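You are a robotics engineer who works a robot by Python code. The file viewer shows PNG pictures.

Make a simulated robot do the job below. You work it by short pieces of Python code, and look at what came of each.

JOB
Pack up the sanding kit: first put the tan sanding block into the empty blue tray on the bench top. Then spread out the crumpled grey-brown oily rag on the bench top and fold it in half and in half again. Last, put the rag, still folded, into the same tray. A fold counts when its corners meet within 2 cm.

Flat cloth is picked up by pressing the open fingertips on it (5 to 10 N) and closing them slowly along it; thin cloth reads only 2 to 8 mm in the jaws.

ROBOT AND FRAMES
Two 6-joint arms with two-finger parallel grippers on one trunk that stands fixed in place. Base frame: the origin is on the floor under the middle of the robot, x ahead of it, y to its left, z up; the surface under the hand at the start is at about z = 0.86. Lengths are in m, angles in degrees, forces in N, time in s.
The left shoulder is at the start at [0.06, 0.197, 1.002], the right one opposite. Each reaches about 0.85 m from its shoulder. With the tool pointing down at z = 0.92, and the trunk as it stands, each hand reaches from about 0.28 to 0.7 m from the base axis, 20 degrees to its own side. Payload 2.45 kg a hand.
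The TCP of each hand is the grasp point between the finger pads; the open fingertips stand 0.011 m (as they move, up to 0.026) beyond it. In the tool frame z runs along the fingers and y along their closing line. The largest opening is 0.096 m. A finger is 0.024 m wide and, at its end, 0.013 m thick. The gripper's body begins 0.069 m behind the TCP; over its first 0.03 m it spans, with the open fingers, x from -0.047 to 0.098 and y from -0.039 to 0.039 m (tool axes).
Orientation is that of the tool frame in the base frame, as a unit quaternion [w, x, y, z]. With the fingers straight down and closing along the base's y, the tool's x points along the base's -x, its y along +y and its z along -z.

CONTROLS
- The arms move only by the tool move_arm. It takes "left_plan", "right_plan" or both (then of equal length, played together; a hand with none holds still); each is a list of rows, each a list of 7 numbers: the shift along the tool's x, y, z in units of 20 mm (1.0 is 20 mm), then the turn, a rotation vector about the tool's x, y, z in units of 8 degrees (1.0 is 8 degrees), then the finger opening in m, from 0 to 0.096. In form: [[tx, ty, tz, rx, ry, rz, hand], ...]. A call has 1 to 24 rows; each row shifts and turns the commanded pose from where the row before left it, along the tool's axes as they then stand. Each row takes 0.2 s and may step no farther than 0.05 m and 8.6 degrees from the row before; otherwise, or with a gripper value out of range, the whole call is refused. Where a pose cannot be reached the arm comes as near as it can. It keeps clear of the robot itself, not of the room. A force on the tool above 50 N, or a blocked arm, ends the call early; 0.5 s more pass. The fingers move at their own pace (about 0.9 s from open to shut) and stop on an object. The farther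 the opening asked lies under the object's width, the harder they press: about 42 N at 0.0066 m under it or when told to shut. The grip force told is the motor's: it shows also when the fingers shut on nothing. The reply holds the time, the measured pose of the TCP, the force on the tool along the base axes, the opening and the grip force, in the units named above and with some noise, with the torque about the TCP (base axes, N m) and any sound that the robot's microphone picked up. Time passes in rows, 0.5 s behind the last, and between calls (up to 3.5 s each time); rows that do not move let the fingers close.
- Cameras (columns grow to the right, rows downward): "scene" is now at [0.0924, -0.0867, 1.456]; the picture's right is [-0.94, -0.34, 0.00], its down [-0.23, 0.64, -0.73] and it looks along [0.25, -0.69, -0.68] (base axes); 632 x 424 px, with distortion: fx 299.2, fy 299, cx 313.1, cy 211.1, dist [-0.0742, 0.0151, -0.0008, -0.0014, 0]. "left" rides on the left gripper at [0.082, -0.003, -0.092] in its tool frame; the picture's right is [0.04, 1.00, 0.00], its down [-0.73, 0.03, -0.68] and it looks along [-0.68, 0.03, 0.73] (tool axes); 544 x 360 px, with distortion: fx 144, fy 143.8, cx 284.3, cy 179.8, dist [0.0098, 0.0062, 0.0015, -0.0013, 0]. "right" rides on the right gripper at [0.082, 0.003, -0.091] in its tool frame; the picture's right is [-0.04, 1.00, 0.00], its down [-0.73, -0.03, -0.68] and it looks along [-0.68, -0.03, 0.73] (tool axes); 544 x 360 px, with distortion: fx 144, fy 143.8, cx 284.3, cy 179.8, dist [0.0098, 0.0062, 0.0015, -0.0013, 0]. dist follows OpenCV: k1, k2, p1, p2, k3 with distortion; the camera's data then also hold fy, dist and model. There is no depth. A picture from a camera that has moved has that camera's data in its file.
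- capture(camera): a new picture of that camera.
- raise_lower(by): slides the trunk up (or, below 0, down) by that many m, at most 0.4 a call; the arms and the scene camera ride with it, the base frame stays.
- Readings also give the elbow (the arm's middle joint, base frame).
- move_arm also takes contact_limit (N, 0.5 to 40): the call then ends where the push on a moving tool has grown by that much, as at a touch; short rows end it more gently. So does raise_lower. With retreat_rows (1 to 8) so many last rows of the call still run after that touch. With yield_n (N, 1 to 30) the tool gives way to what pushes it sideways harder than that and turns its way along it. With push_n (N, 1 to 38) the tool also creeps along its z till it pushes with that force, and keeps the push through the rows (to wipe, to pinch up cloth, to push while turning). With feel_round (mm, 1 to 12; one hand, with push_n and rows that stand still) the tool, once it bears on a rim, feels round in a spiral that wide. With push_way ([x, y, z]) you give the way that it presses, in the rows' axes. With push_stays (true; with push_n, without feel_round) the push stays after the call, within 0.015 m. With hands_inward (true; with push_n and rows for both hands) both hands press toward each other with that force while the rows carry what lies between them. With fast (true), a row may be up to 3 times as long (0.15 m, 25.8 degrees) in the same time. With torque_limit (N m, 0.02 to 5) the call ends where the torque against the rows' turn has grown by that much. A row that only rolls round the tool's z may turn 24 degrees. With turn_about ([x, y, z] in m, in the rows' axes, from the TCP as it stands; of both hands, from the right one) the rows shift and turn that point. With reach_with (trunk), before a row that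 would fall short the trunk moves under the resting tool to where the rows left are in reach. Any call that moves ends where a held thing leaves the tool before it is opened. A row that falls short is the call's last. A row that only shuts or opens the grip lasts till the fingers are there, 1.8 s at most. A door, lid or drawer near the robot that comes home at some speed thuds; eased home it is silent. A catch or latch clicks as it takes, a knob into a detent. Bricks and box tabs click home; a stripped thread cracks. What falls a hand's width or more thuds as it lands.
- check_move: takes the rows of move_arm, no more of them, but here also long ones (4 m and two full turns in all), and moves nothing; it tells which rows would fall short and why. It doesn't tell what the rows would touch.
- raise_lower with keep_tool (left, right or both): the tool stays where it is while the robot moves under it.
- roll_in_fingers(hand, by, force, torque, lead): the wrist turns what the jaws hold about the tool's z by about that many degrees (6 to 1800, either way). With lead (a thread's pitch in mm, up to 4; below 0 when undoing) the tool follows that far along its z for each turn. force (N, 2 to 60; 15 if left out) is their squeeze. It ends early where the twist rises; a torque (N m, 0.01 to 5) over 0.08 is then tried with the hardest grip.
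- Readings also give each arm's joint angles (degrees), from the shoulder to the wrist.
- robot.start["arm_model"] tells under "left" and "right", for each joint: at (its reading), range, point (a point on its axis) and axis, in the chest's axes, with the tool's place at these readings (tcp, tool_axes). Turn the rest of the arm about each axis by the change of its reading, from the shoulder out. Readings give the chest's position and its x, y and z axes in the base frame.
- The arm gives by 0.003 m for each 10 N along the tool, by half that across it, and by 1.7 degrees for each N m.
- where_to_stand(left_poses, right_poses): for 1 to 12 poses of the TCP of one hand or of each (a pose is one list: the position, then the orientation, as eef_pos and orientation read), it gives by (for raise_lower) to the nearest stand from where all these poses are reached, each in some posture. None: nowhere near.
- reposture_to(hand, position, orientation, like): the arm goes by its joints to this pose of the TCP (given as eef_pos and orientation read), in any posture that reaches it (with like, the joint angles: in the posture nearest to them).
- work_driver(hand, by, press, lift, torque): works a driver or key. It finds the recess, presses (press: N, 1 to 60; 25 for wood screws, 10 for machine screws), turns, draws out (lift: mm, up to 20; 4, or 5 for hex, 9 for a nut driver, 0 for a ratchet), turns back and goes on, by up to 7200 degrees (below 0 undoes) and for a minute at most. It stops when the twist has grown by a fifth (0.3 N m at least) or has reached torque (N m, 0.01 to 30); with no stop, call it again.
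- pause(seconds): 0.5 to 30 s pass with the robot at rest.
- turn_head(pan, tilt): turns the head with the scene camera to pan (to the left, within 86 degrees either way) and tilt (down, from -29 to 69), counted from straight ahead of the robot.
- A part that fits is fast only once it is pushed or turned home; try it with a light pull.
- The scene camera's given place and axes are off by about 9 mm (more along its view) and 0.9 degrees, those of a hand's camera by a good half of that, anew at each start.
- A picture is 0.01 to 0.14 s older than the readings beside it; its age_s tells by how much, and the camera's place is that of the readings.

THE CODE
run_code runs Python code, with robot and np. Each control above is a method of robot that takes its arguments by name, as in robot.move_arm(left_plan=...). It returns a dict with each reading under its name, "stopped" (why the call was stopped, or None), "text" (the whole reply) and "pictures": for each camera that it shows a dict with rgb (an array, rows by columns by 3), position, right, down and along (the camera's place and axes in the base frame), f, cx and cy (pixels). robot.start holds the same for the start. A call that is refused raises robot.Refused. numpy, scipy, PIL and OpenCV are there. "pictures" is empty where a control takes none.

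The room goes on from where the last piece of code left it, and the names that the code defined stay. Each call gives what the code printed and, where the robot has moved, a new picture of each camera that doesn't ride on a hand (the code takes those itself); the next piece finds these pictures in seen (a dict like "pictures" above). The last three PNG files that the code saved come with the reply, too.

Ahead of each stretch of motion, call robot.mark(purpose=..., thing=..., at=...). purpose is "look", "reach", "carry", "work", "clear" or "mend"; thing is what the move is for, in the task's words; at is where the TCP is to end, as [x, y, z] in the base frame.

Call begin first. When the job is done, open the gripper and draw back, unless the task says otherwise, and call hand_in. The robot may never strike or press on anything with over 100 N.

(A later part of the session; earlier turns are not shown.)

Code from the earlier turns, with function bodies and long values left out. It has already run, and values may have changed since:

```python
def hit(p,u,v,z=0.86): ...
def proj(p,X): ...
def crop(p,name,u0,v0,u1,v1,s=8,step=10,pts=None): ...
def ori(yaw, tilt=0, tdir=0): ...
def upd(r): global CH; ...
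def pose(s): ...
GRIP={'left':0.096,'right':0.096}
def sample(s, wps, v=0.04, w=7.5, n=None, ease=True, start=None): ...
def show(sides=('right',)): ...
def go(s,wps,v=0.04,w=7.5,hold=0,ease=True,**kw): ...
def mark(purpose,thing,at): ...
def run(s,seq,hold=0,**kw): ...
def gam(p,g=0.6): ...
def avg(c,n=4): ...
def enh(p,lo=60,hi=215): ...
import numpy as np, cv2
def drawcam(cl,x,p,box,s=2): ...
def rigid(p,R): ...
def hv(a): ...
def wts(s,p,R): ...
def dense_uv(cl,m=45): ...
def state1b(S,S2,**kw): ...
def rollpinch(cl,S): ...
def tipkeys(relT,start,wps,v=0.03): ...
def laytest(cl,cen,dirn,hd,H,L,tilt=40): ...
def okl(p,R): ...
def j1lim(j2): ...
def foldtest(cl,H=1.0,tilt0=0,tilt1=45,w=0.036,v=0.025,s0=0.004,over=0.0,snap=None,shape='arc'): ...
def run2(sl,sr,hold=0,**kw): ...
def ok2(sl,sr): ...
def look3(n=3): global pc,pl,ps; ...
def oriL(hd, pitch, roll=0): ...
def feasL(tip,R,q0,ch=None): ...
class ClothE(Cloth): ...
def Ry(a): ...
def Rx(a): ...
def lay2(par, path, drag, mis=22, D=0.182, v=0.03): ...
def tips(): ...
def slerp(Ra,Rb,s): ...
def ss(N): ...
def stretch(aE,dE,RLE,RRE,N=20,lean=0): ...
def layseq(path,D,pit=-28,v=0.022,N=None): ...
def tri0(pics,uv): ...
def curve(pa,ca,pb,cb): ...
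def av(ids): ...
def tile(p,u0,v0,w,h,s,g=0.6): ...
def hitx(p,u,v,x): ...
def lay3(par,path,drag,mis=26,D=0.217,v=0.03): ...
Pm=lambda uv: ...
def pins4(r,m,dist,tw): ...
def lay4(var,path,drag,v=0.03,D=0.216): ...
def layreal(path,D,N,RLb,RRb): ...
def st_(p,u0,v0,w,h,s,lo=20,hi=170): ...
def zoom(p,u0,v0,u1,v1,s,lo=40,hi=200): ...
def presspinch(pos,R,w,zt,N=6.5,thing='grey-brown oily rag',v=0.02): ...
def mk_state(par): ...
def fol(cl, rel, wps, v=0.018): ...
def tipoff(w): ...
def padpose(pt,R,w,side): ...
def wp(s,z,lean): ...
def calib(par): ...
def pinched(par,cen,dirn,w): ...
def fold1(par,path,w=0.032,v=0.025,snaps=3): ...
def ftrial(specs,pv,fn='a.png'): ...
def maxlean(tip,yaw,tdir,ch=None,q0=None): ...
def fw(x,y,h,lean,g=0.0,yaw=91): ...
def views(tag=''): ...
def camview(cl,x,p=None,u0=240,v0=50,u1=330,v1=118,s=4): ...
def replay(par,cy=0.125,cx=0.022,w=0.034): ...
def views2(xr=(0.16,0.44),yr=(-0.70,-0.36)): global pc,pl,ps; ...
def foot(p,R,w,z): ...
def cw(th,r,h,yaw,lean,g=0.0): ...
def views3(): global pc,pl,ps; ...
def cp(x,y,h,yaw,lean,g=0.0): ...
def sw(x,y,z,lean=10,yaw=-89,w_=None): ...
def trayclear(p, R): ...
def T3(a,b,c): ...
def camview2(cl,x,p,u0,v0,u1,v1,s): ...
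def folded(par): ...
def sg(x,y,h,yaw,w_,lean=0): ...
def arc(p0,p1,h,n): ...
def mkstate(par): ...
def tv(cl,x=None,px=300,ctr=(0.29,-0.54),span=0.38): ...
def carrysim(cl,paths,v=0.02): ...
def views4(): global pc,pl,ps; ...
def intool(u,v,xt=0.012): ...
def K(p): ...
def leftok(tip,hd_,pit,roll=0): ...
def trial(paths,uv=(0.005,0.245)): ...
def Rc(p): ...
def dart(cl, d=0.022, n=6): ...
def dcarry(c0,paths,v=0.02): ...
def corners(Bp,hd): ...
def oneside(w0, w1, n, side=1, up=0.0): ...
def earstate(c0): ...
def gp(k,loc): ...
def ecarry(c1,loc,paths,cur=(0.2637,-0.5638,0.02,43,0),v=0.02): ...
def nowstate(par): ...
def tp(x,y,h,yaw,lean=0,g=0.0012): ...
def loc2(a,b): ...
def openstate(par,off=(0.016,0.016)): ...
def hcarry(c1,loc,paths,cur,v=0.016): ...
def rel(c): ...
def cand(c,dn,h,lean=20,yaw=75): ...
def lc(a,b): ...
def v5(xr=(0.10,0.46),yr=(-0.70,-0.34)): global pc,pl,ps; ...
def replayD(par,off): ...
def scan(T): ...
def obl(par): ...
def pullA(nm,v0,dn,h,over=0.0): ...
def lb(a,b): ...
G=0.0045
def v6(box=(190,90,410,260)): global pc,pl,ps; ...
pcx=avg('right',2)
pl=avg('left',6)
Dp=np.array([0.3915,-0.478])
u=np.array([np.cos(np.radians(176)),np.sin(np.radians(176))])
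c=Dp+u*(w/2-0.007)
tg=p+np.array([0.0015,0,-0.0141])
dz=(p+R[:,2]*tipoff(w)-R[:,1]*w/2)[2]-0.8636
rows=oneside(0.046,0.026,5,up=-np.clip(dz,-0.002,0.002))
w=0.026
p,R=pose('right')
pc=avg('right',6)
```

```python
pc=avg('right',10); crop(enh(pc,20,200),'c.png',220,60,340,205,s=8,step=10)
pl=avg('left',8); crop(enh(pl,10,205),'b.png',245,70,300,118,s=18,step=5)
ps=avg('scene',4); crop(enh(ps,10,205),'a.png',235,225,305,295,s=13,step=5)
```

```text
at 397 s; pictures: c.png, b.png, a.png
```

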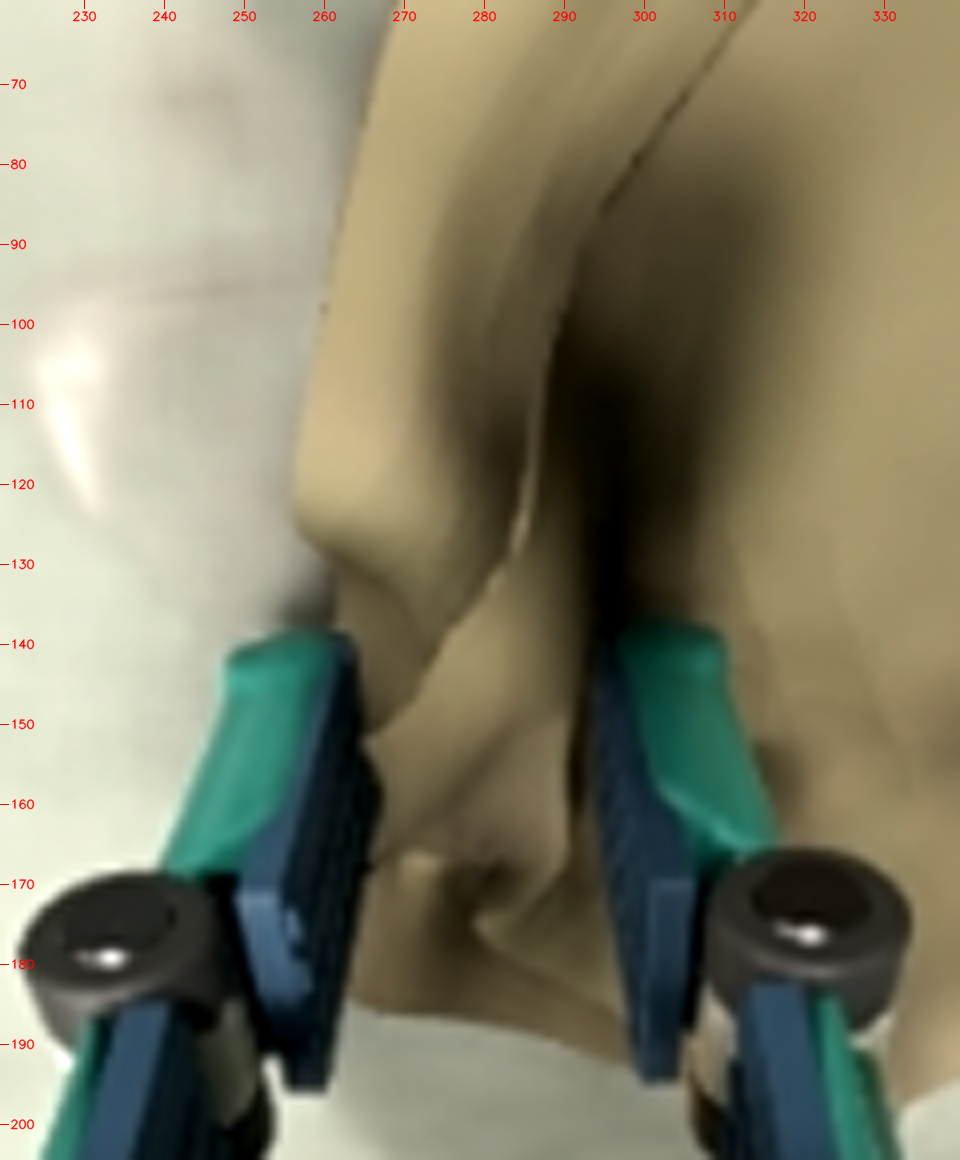

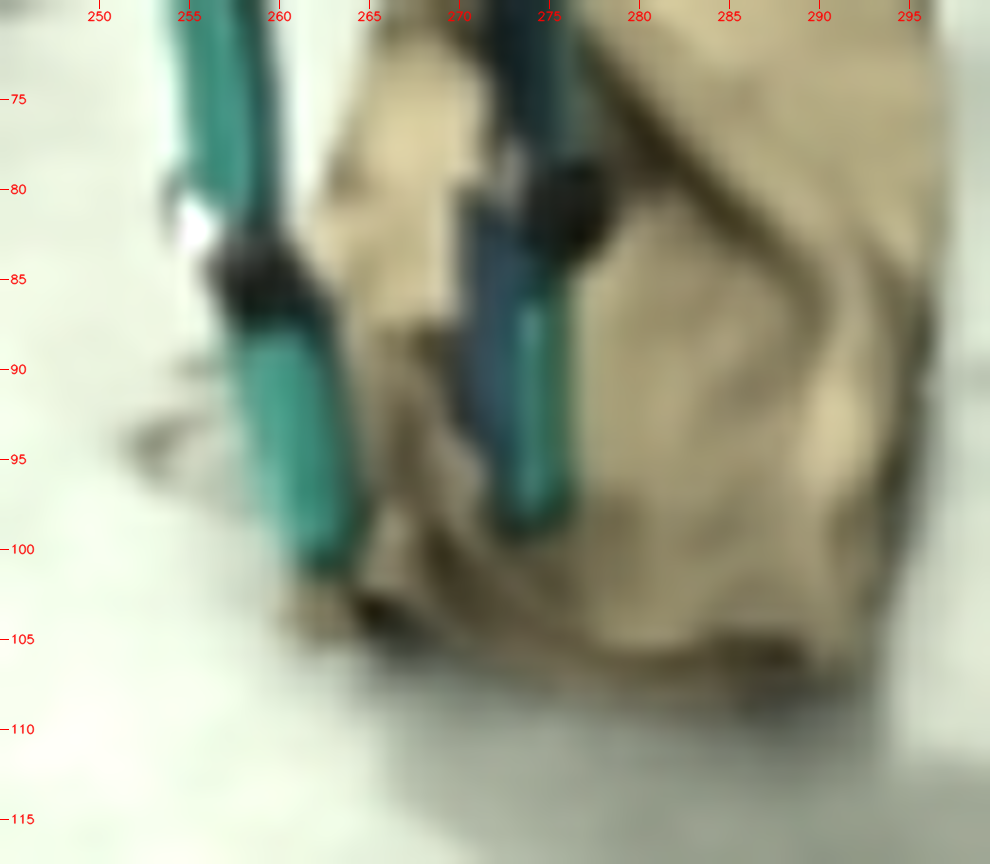

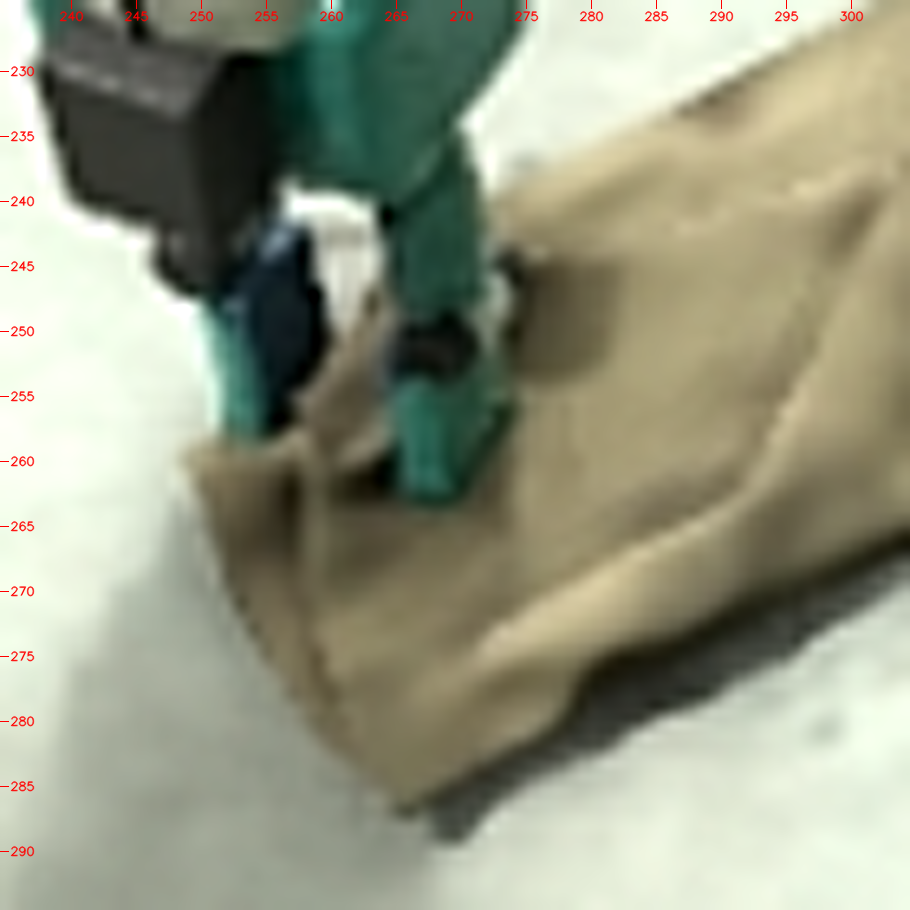

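```python
mark('mend','grey-brown oily rag',[0.376,-0.476,0.887])
rows=oneside(0.026,0.046,5)
r=upd(robot.move_arm(right_plan=rows)); GRIP['right']=0.046; show()
w=0.046; p,R=pose('right'); print([ (p+R[:,1]*s*w/2+R[:,2]*tipoff(w)).round(4) for s in (-1,1)])
pc=avg('right',6); crop(gam(pc,0.7),'c.png',215,80,345,205,s=8,step=10)
pl=avg('left',6); crop(enh(pl,10,205),'b.png',245,70,300,118,s=18,step=5)
ps=avg('scene',3); crop(enh(ps,10,205),'a.png',235,225,305,295,s=13,step=5)
```

```text
right p [ 0.3763 -0.4752  0.8869] z [-0.02  0.01 -1.  ] y [-1.    0.07  0.02] F [0.4, 0.1, 0.6] w 0.0456 gf 0.0 q [35.3, 16.2, 0.0, 104.2, -21.4, 50.7, -108.8]
t 398.9 stopped None chest z 1.0003 ["right joints allow a turn about the tool's z of: [280.0, -60.0]"]
[array([ 0.3988, -0.4766,  0.8632]), array([ 0.3529, -0.4734,  0.864 ])]
at 399 s; pictures: scene, c.png, b.png, a.png
```

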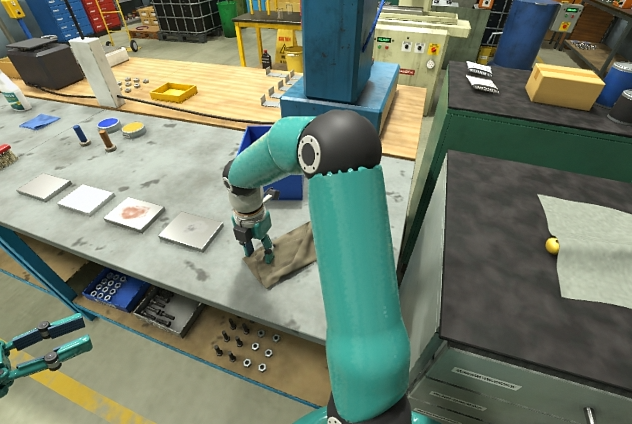

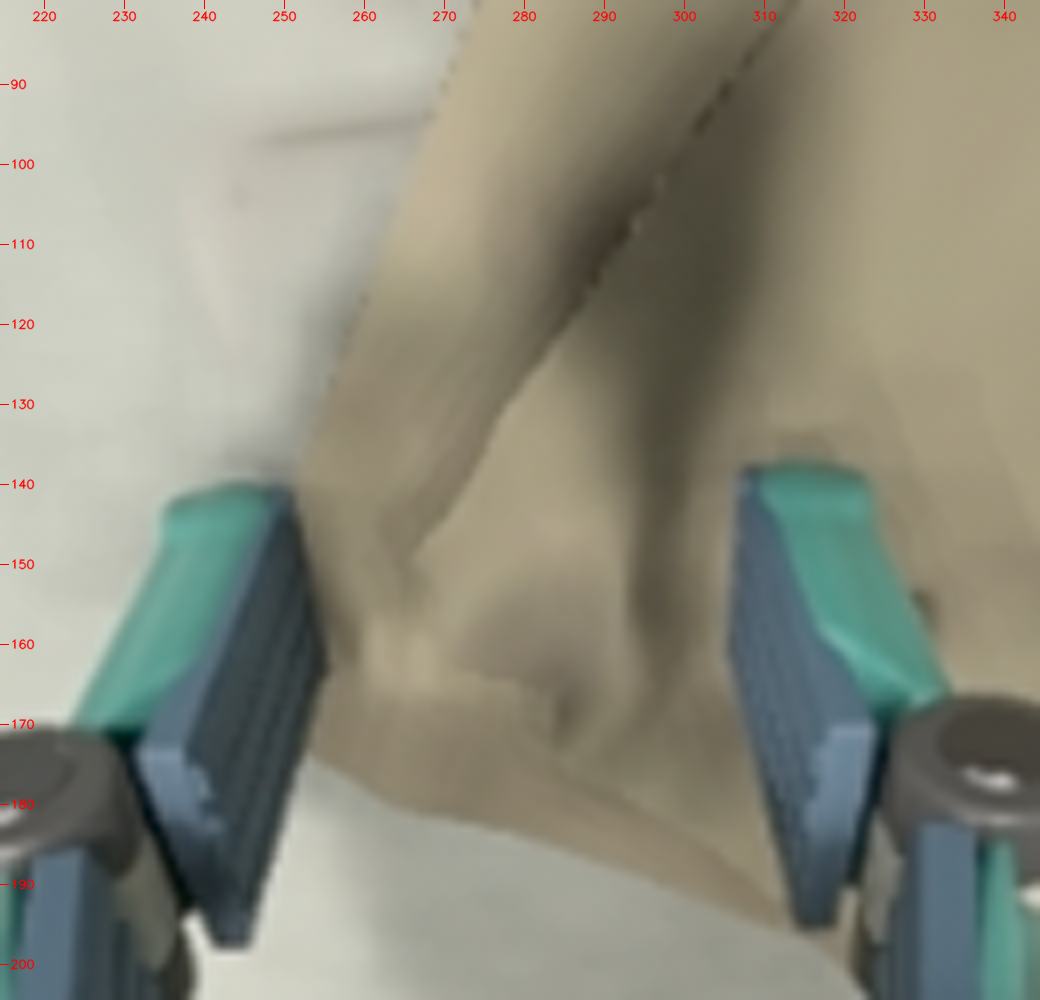

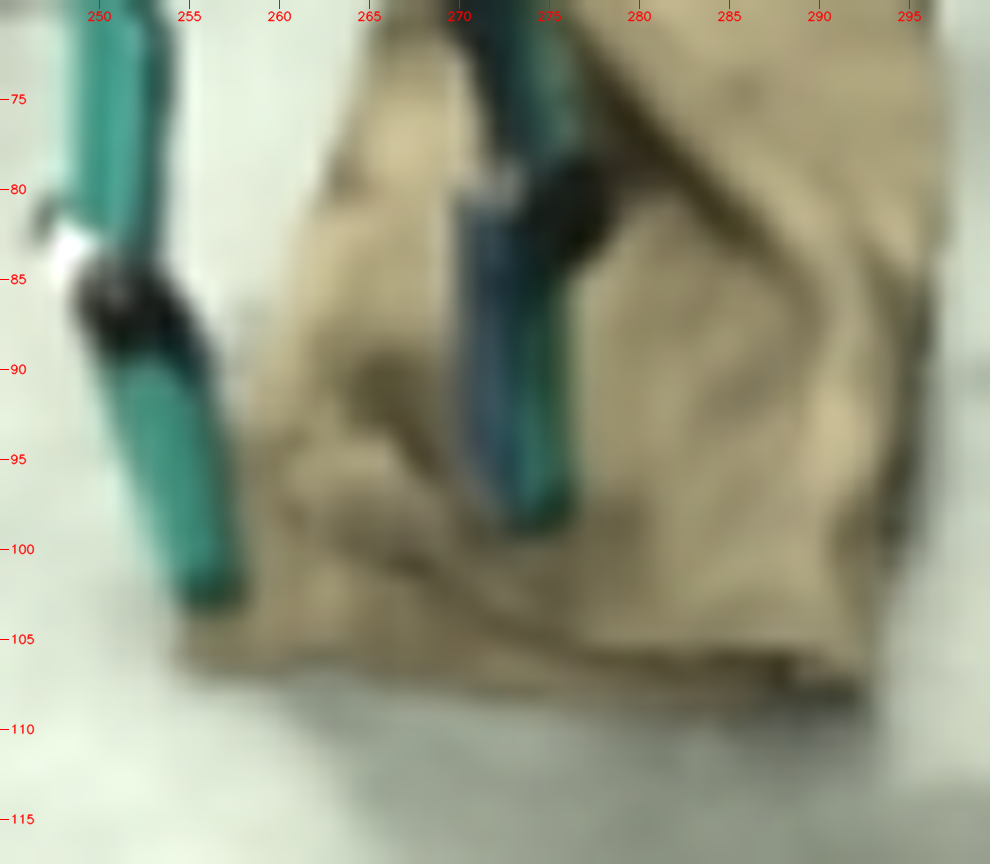

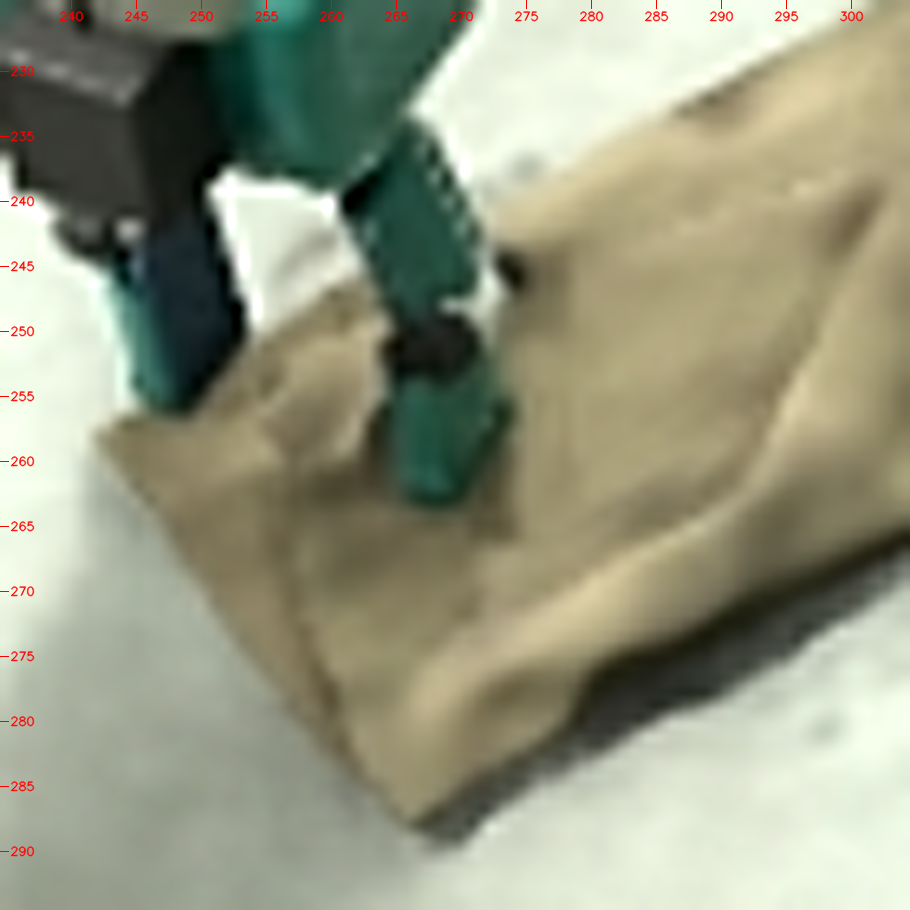

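```python
mark('mend','grey-brown oily rag',[0.368,-0.475,0.892])
rows=[[0,0,-0.0032/0.02,0,0,0,0.046]]+oneside(0.046,0.027,5)
r=upd(robot.move_arm(right_plan=rows)); GRIP['right']=0.027; show()
w=0.027; p,R=pose('right'); print([ (p+R[:,1]*s*w/2+R[:,2]*tipoff(w)).round(4) for s in (-1,1)])
pc=avg('right',6); crop(gam(pc,0.7),'c.png',215,80,345,205,s=8,step=10)
pl=avg('left',6); crop(enh(pl,10,205),'b.png',245,70,300,118,s=18,step=5)
ps=avg('scene',3); crop(enh(ps,10,205),'a.png',235,225,305,295,s=13,step=5)
```

```text
right p [ 0.3668 -0.4745  0.8938] z [-0.02  0.01 -1.  ] y [-1.    0.07  0.02] F [0.7, -0.3, -0.3] w 0.0274 gf 0.1 q [35.8, 14.5, 0.0, 105.7, -21.3, 50.9, -109.3]
t 400.5 stopped None chest z 1.0003 ["right joints allow a turn about the tool's z of: [280.0, -60.0]"]
[array([ 0.3798, -0.4752,  0.8687]), array([ 0.3529, -0.4734,  0.8692])]
at 400 s; pictures: scene, c.png, b.png, a.png
```

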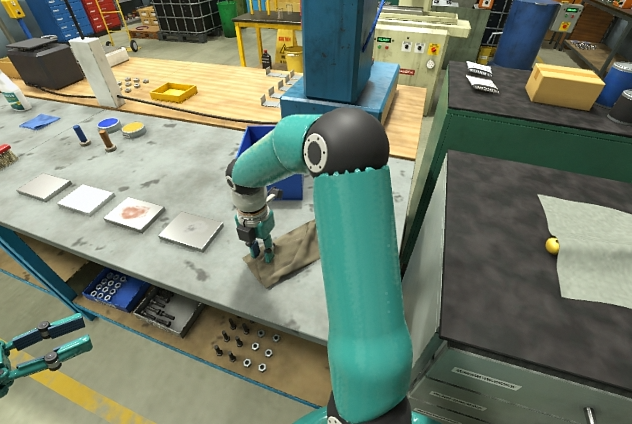

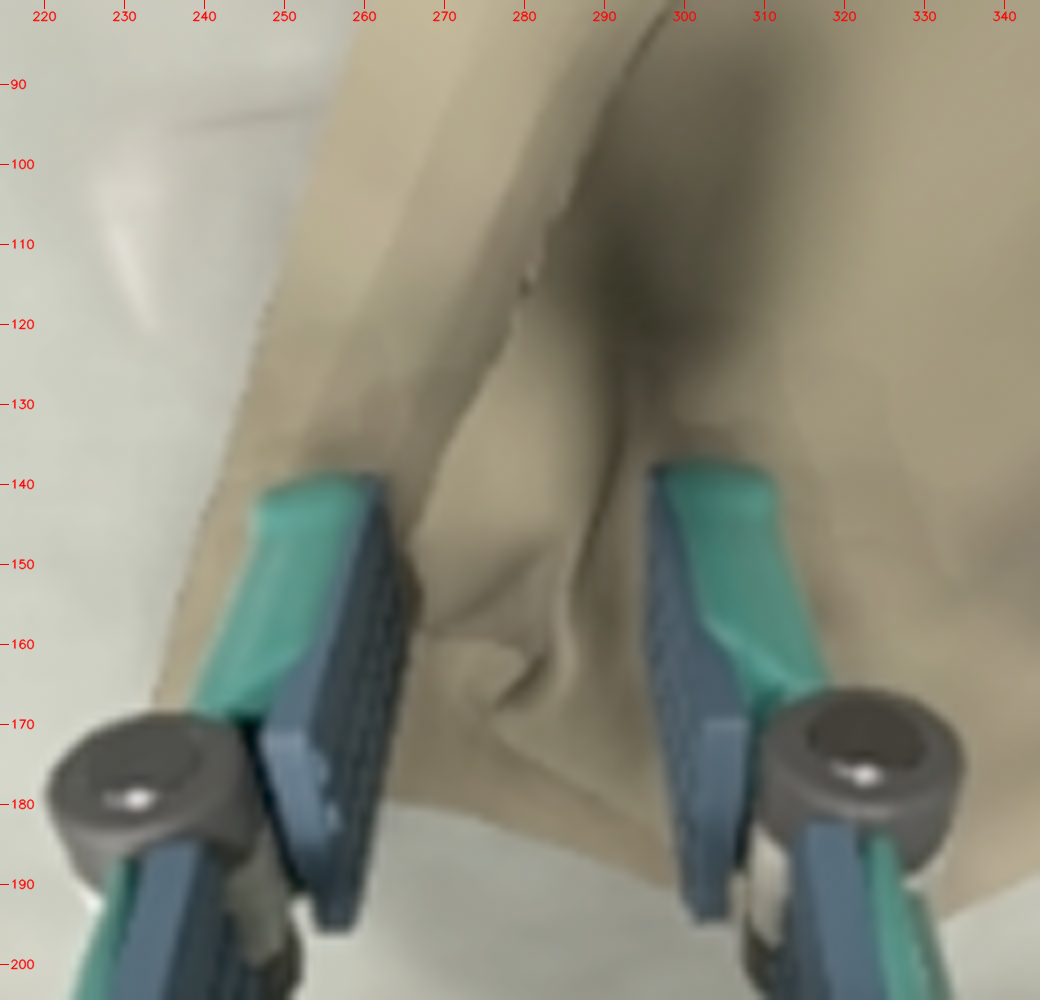

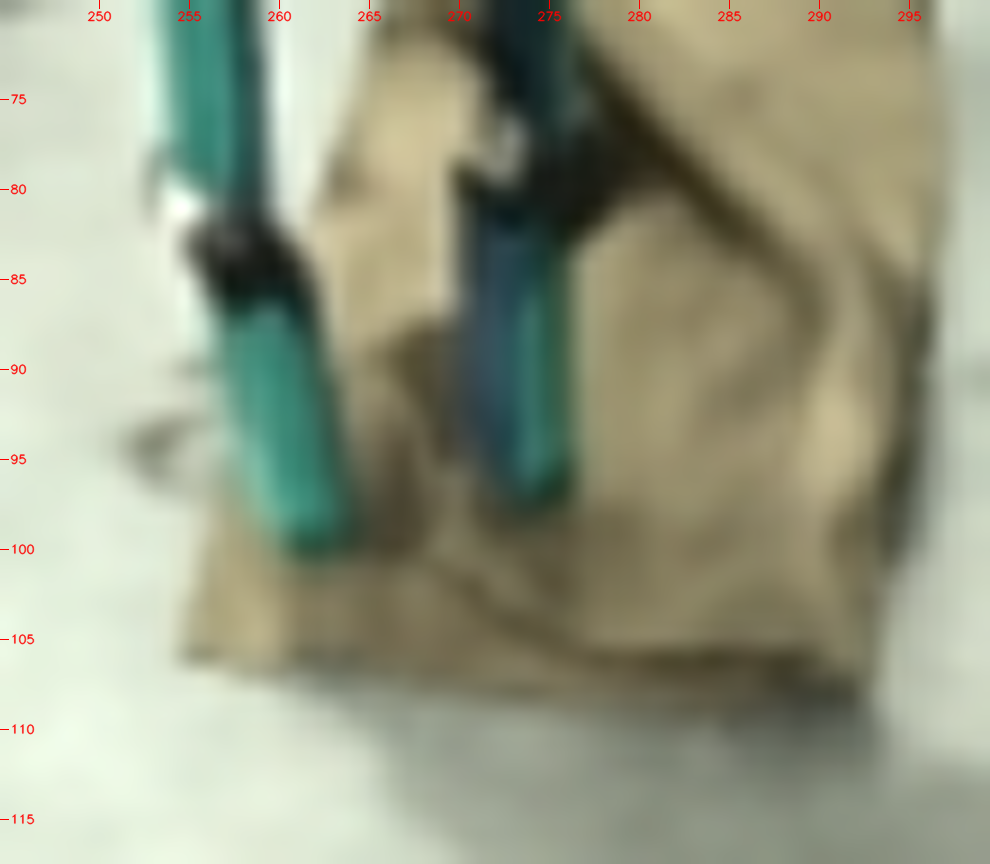

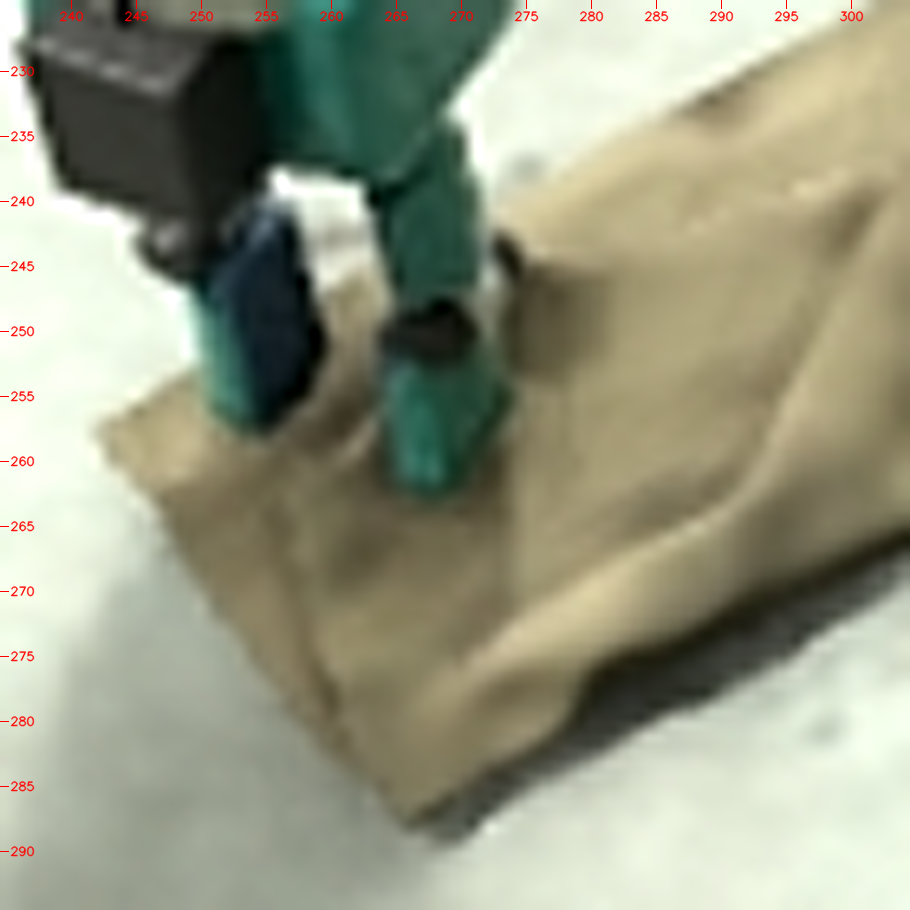

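```python
mark('reach','grey-brown oily rag',[0.362,-0.474,0.893])
rows=[[0,0.0017/0.02,0.0003/0.02,0,0,0,g] for g in (0.019,0.012,0.0045)]+[[0,0,0,0,0,0,0.0045]]
r=upd(robot.move_arm(right_plan=rows)); GRIP['right']=0.0045; show()
w=0.004; p,R=pose('right'); print([ (p+R[:,1]*s*w/2+R[:,2]*tipoff(w)).round(4) for s in (-1,1)])
pc=avg('right',6); crop(gam(pc,0.7),'c.png',215,80,345,205,s=8,step=10)
pl=avg('left',6); crop(enh(pl,10,205),'b.png',245,70,300,118,s=18,step=5)
```

```text
right p [ 0.3606 -0.4745  0.8913] z [-0.02  0.   -1.  ] y [-1.    0.07  0.02] F [-0.5, -0.4, -0.9] w 0.0034 gf 14.5 q [36.2, 13.9, 0.0, 107.0, -21.9, 49.9, -109.1]
t 402.0 stopped None chest z 1.0003 ["right joints allow a turn about the tool's z of: [280.0, -60.0]"]
[array([ 0.3622, -0.4746,  0.8654]), array([ 0.3582, -0.4743,  0.8655])]
at 402 s; pictures: scene, c.png, b.png
```

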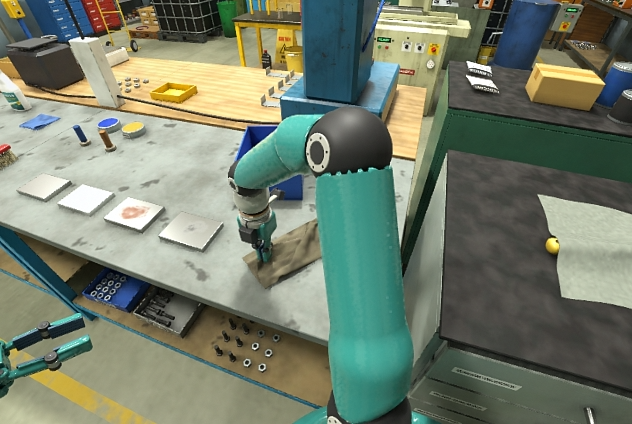

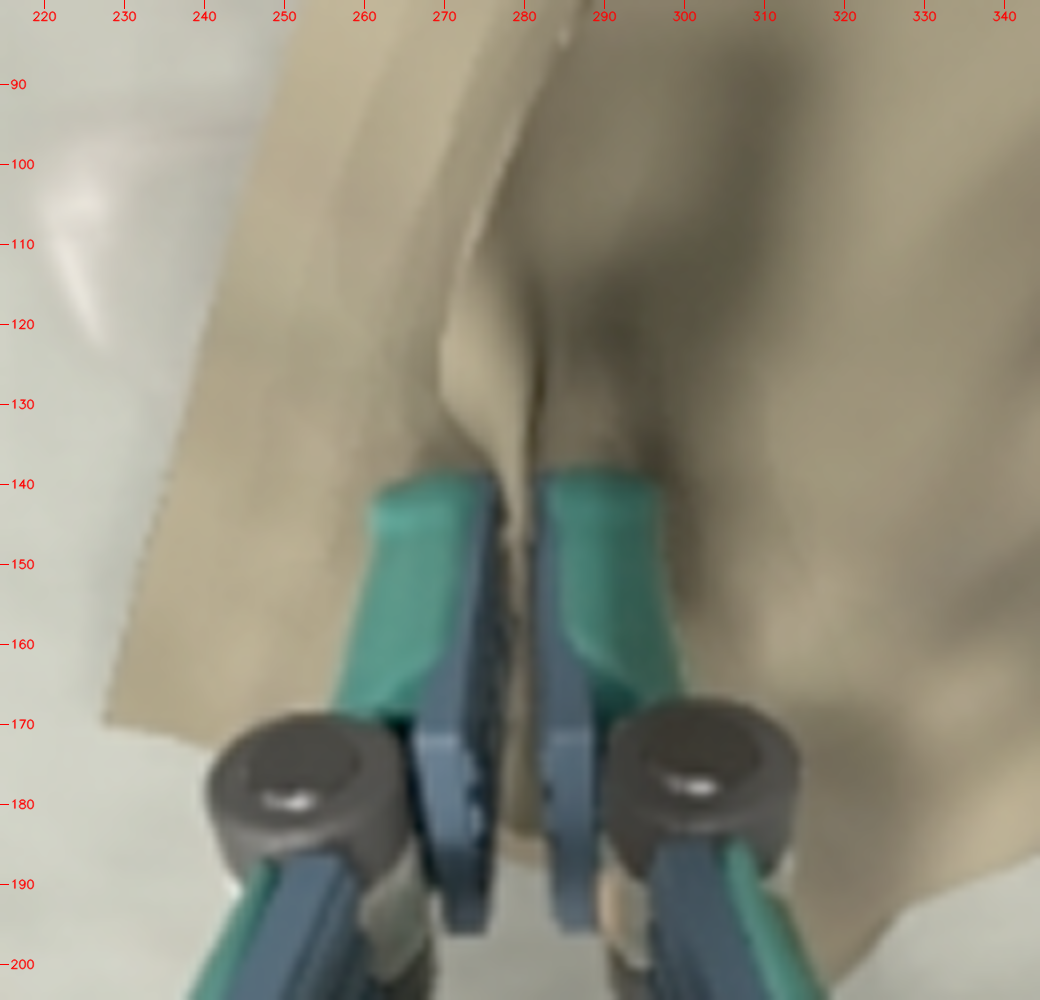

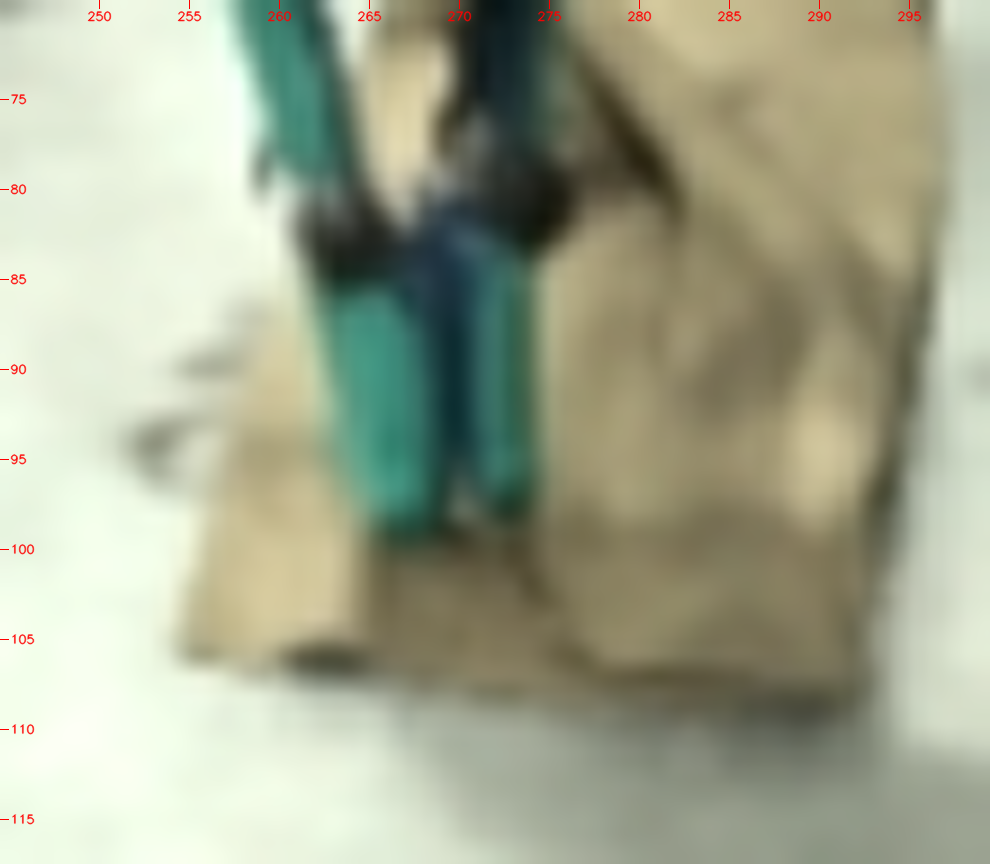

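```python
Cc=hit(pc,227.5,170,0.860)[:2]; print(Cc)
tgt=Cc+0.032*np.array([np.cos(np.radians(190)),np.sin(np.radians(190))]); print(tgt)
wps=[tp(0.366,-0.470,0.016,90,2,G),tp(tgt[0]-0.004,tgt[1],0.018,96,3,G),tp(tgt[0],tgt[1],0.012,98,3,G)]
seq=sample('right',wps,v=0.006)
mark('work','grey-brown oily rag',wps[-1][0])
r=run('right',seq)
v6((190,40,410,220))
```

```text
[ 0.41760857 -0.45718419]
[ 0.38609472 -0.46274094]
right p [ 0.3887 -0.4637  0.8977] z [-0.05 -0.   -1.  ] y [-0.99 -0.13  0.05] F [-0.6, 0.4, -0.6] w 0.0034 gf 19.6 q [31.6, 16.9, 0.0, 102.1, -23.1, 54.9, -116.4]
t 404.4 stopped None chest z 1.0003 ["right joints allow a turn about the tool's z of: [290.0, -50.0]"]
at 404 s; pictures: scene, c.png, b.png, a.png
```

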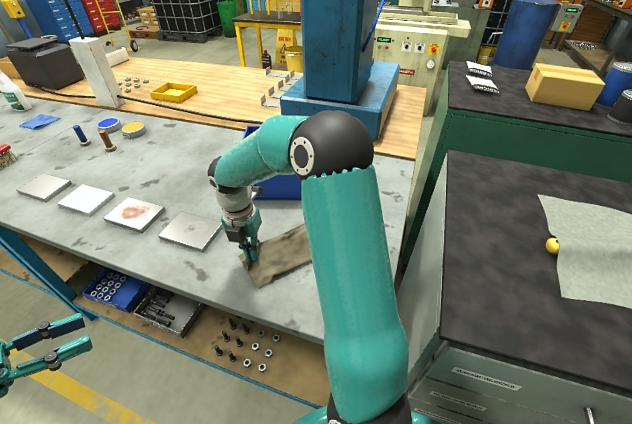

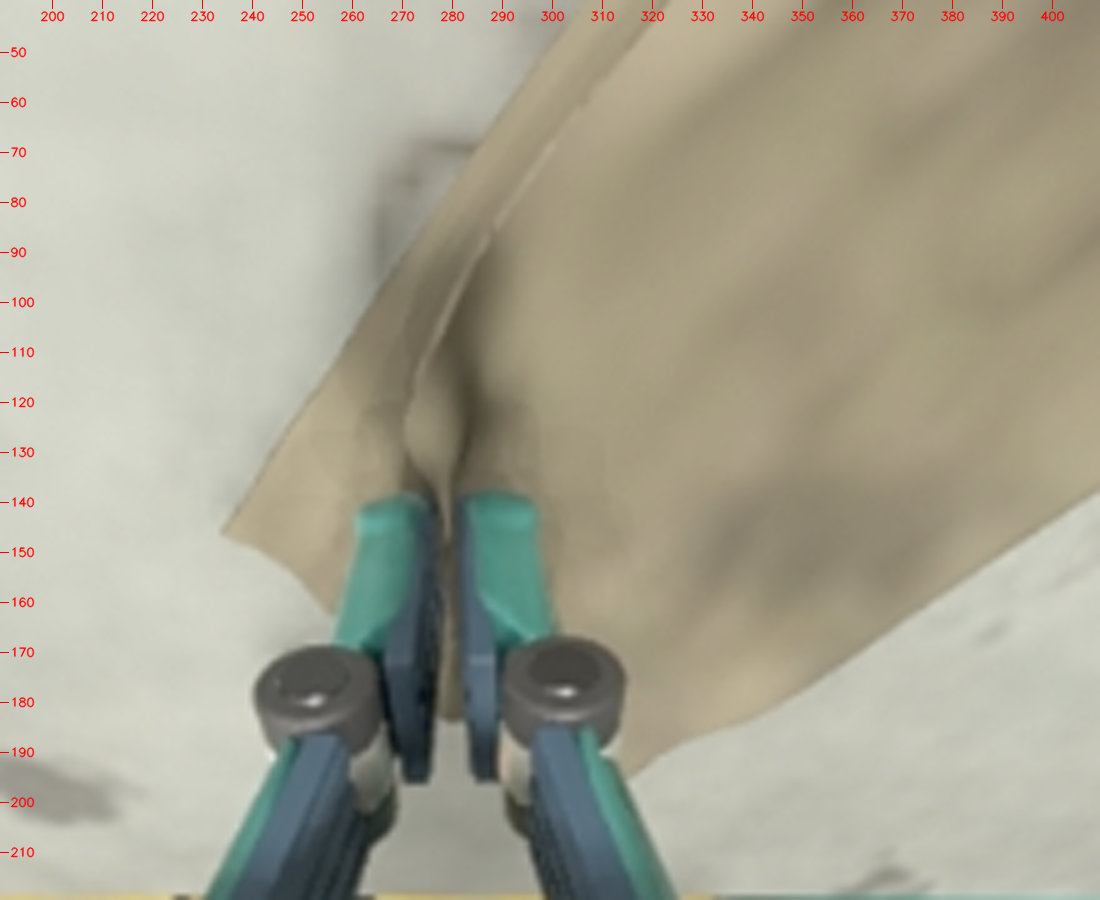

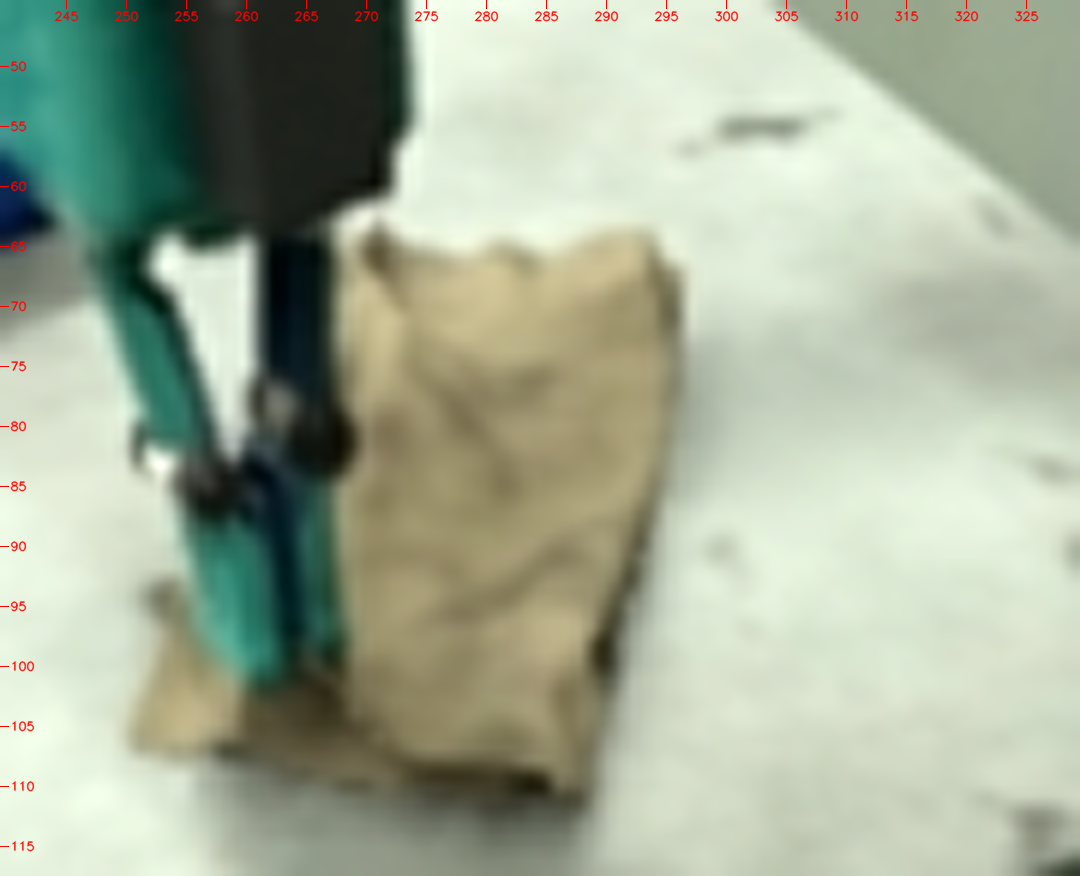

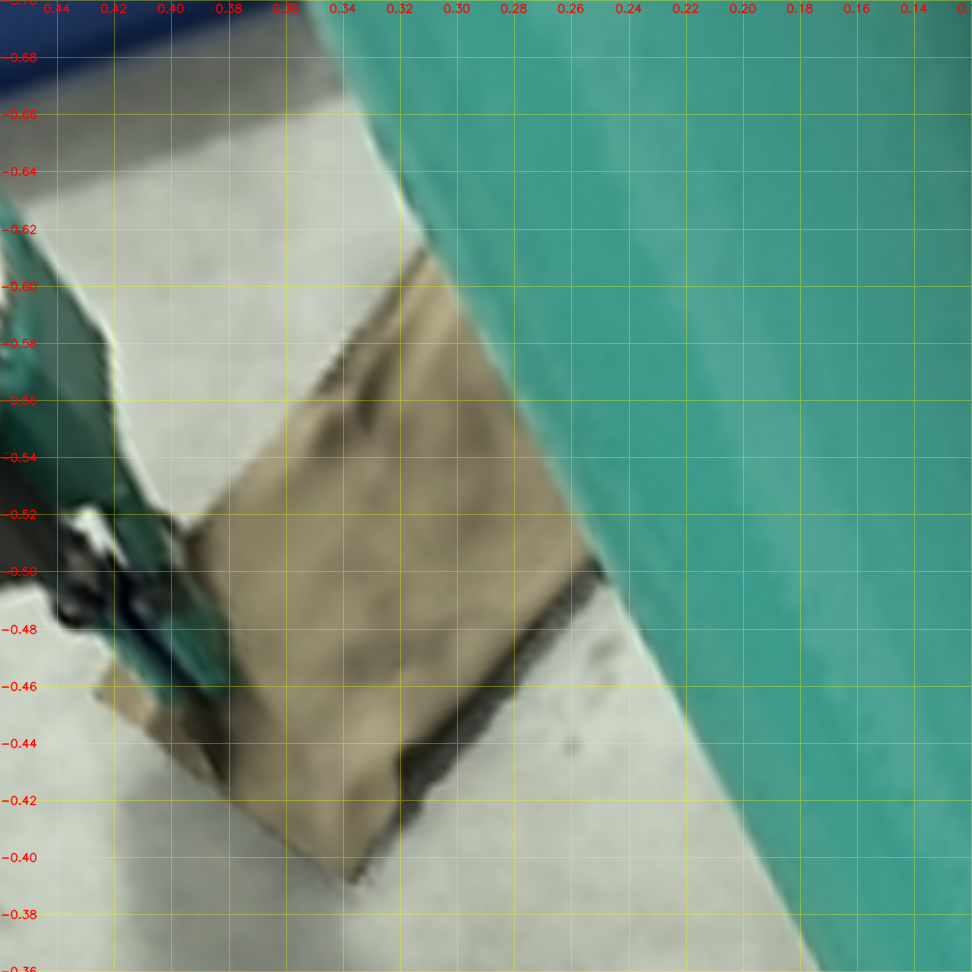

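```python
mark('clear','grey-brown oily rag',[0.408,-0.462,0.918])
rows=[[0,-0.3,0.0,0,0,0,0.016],[0,-0.45,0.0,0,0,0,0.034],[0,0,0,0,0,0,0.034],[0,0,0,0,0,0,0.034]]
r=upd(robot.move_arm(right_plan=rows)); GRIP['right']=0.034; show()
pcx=avg('right',2); crop(gam(pcx,0.7),'d.png',220,90,350,210,s=8,step=10)
p,R=pose('right')
r=go('right',[(p+np.array([0.002,-0.003,0.022]),R,0.034)],v=0.008)
pc=avg('right',4); crop(gam(pc,0.7),'c.png',220,60,380,210,s=7,step=10)
pl=avg('left',6); crop(enh(pl,20,215),'b.png',235,55,315,118,s=13,step=5)
```

```text
right p [ 0.4037 -0.4618  0.898 ] z [-0.05 -0.   -1.  ] y [-0.99 -0.13  0.05] F [0.6, -0.2, -0.8] w 0.0342 gf 0.1 q [30.2, 18.9, 0.0, 99.2, -22.9, 56.3, -115.5]
t 405.3 stopped None chest z 1.0003 ["right joints allow a turn about the tool's z of: [280.0, -50.0]"]
right p [ 0.4053 -0.465   0.9187] z [-0.05 -0.   -1.  ] y [-0.99 -0.13  0.05] F [0.8, -0.4, 0.0] w 0.0342 gf 0.1 q [29.7, 17.5, 0.0, 96.7, -22.1, 59.9, -116.7]
t 406.7 stopped None chest z 1.0003 ["right joints allow a turn about the tool's z of: [290.0, -50.0]"]
at 407 s; pictures: scene, d.png, c.png, b.png
```

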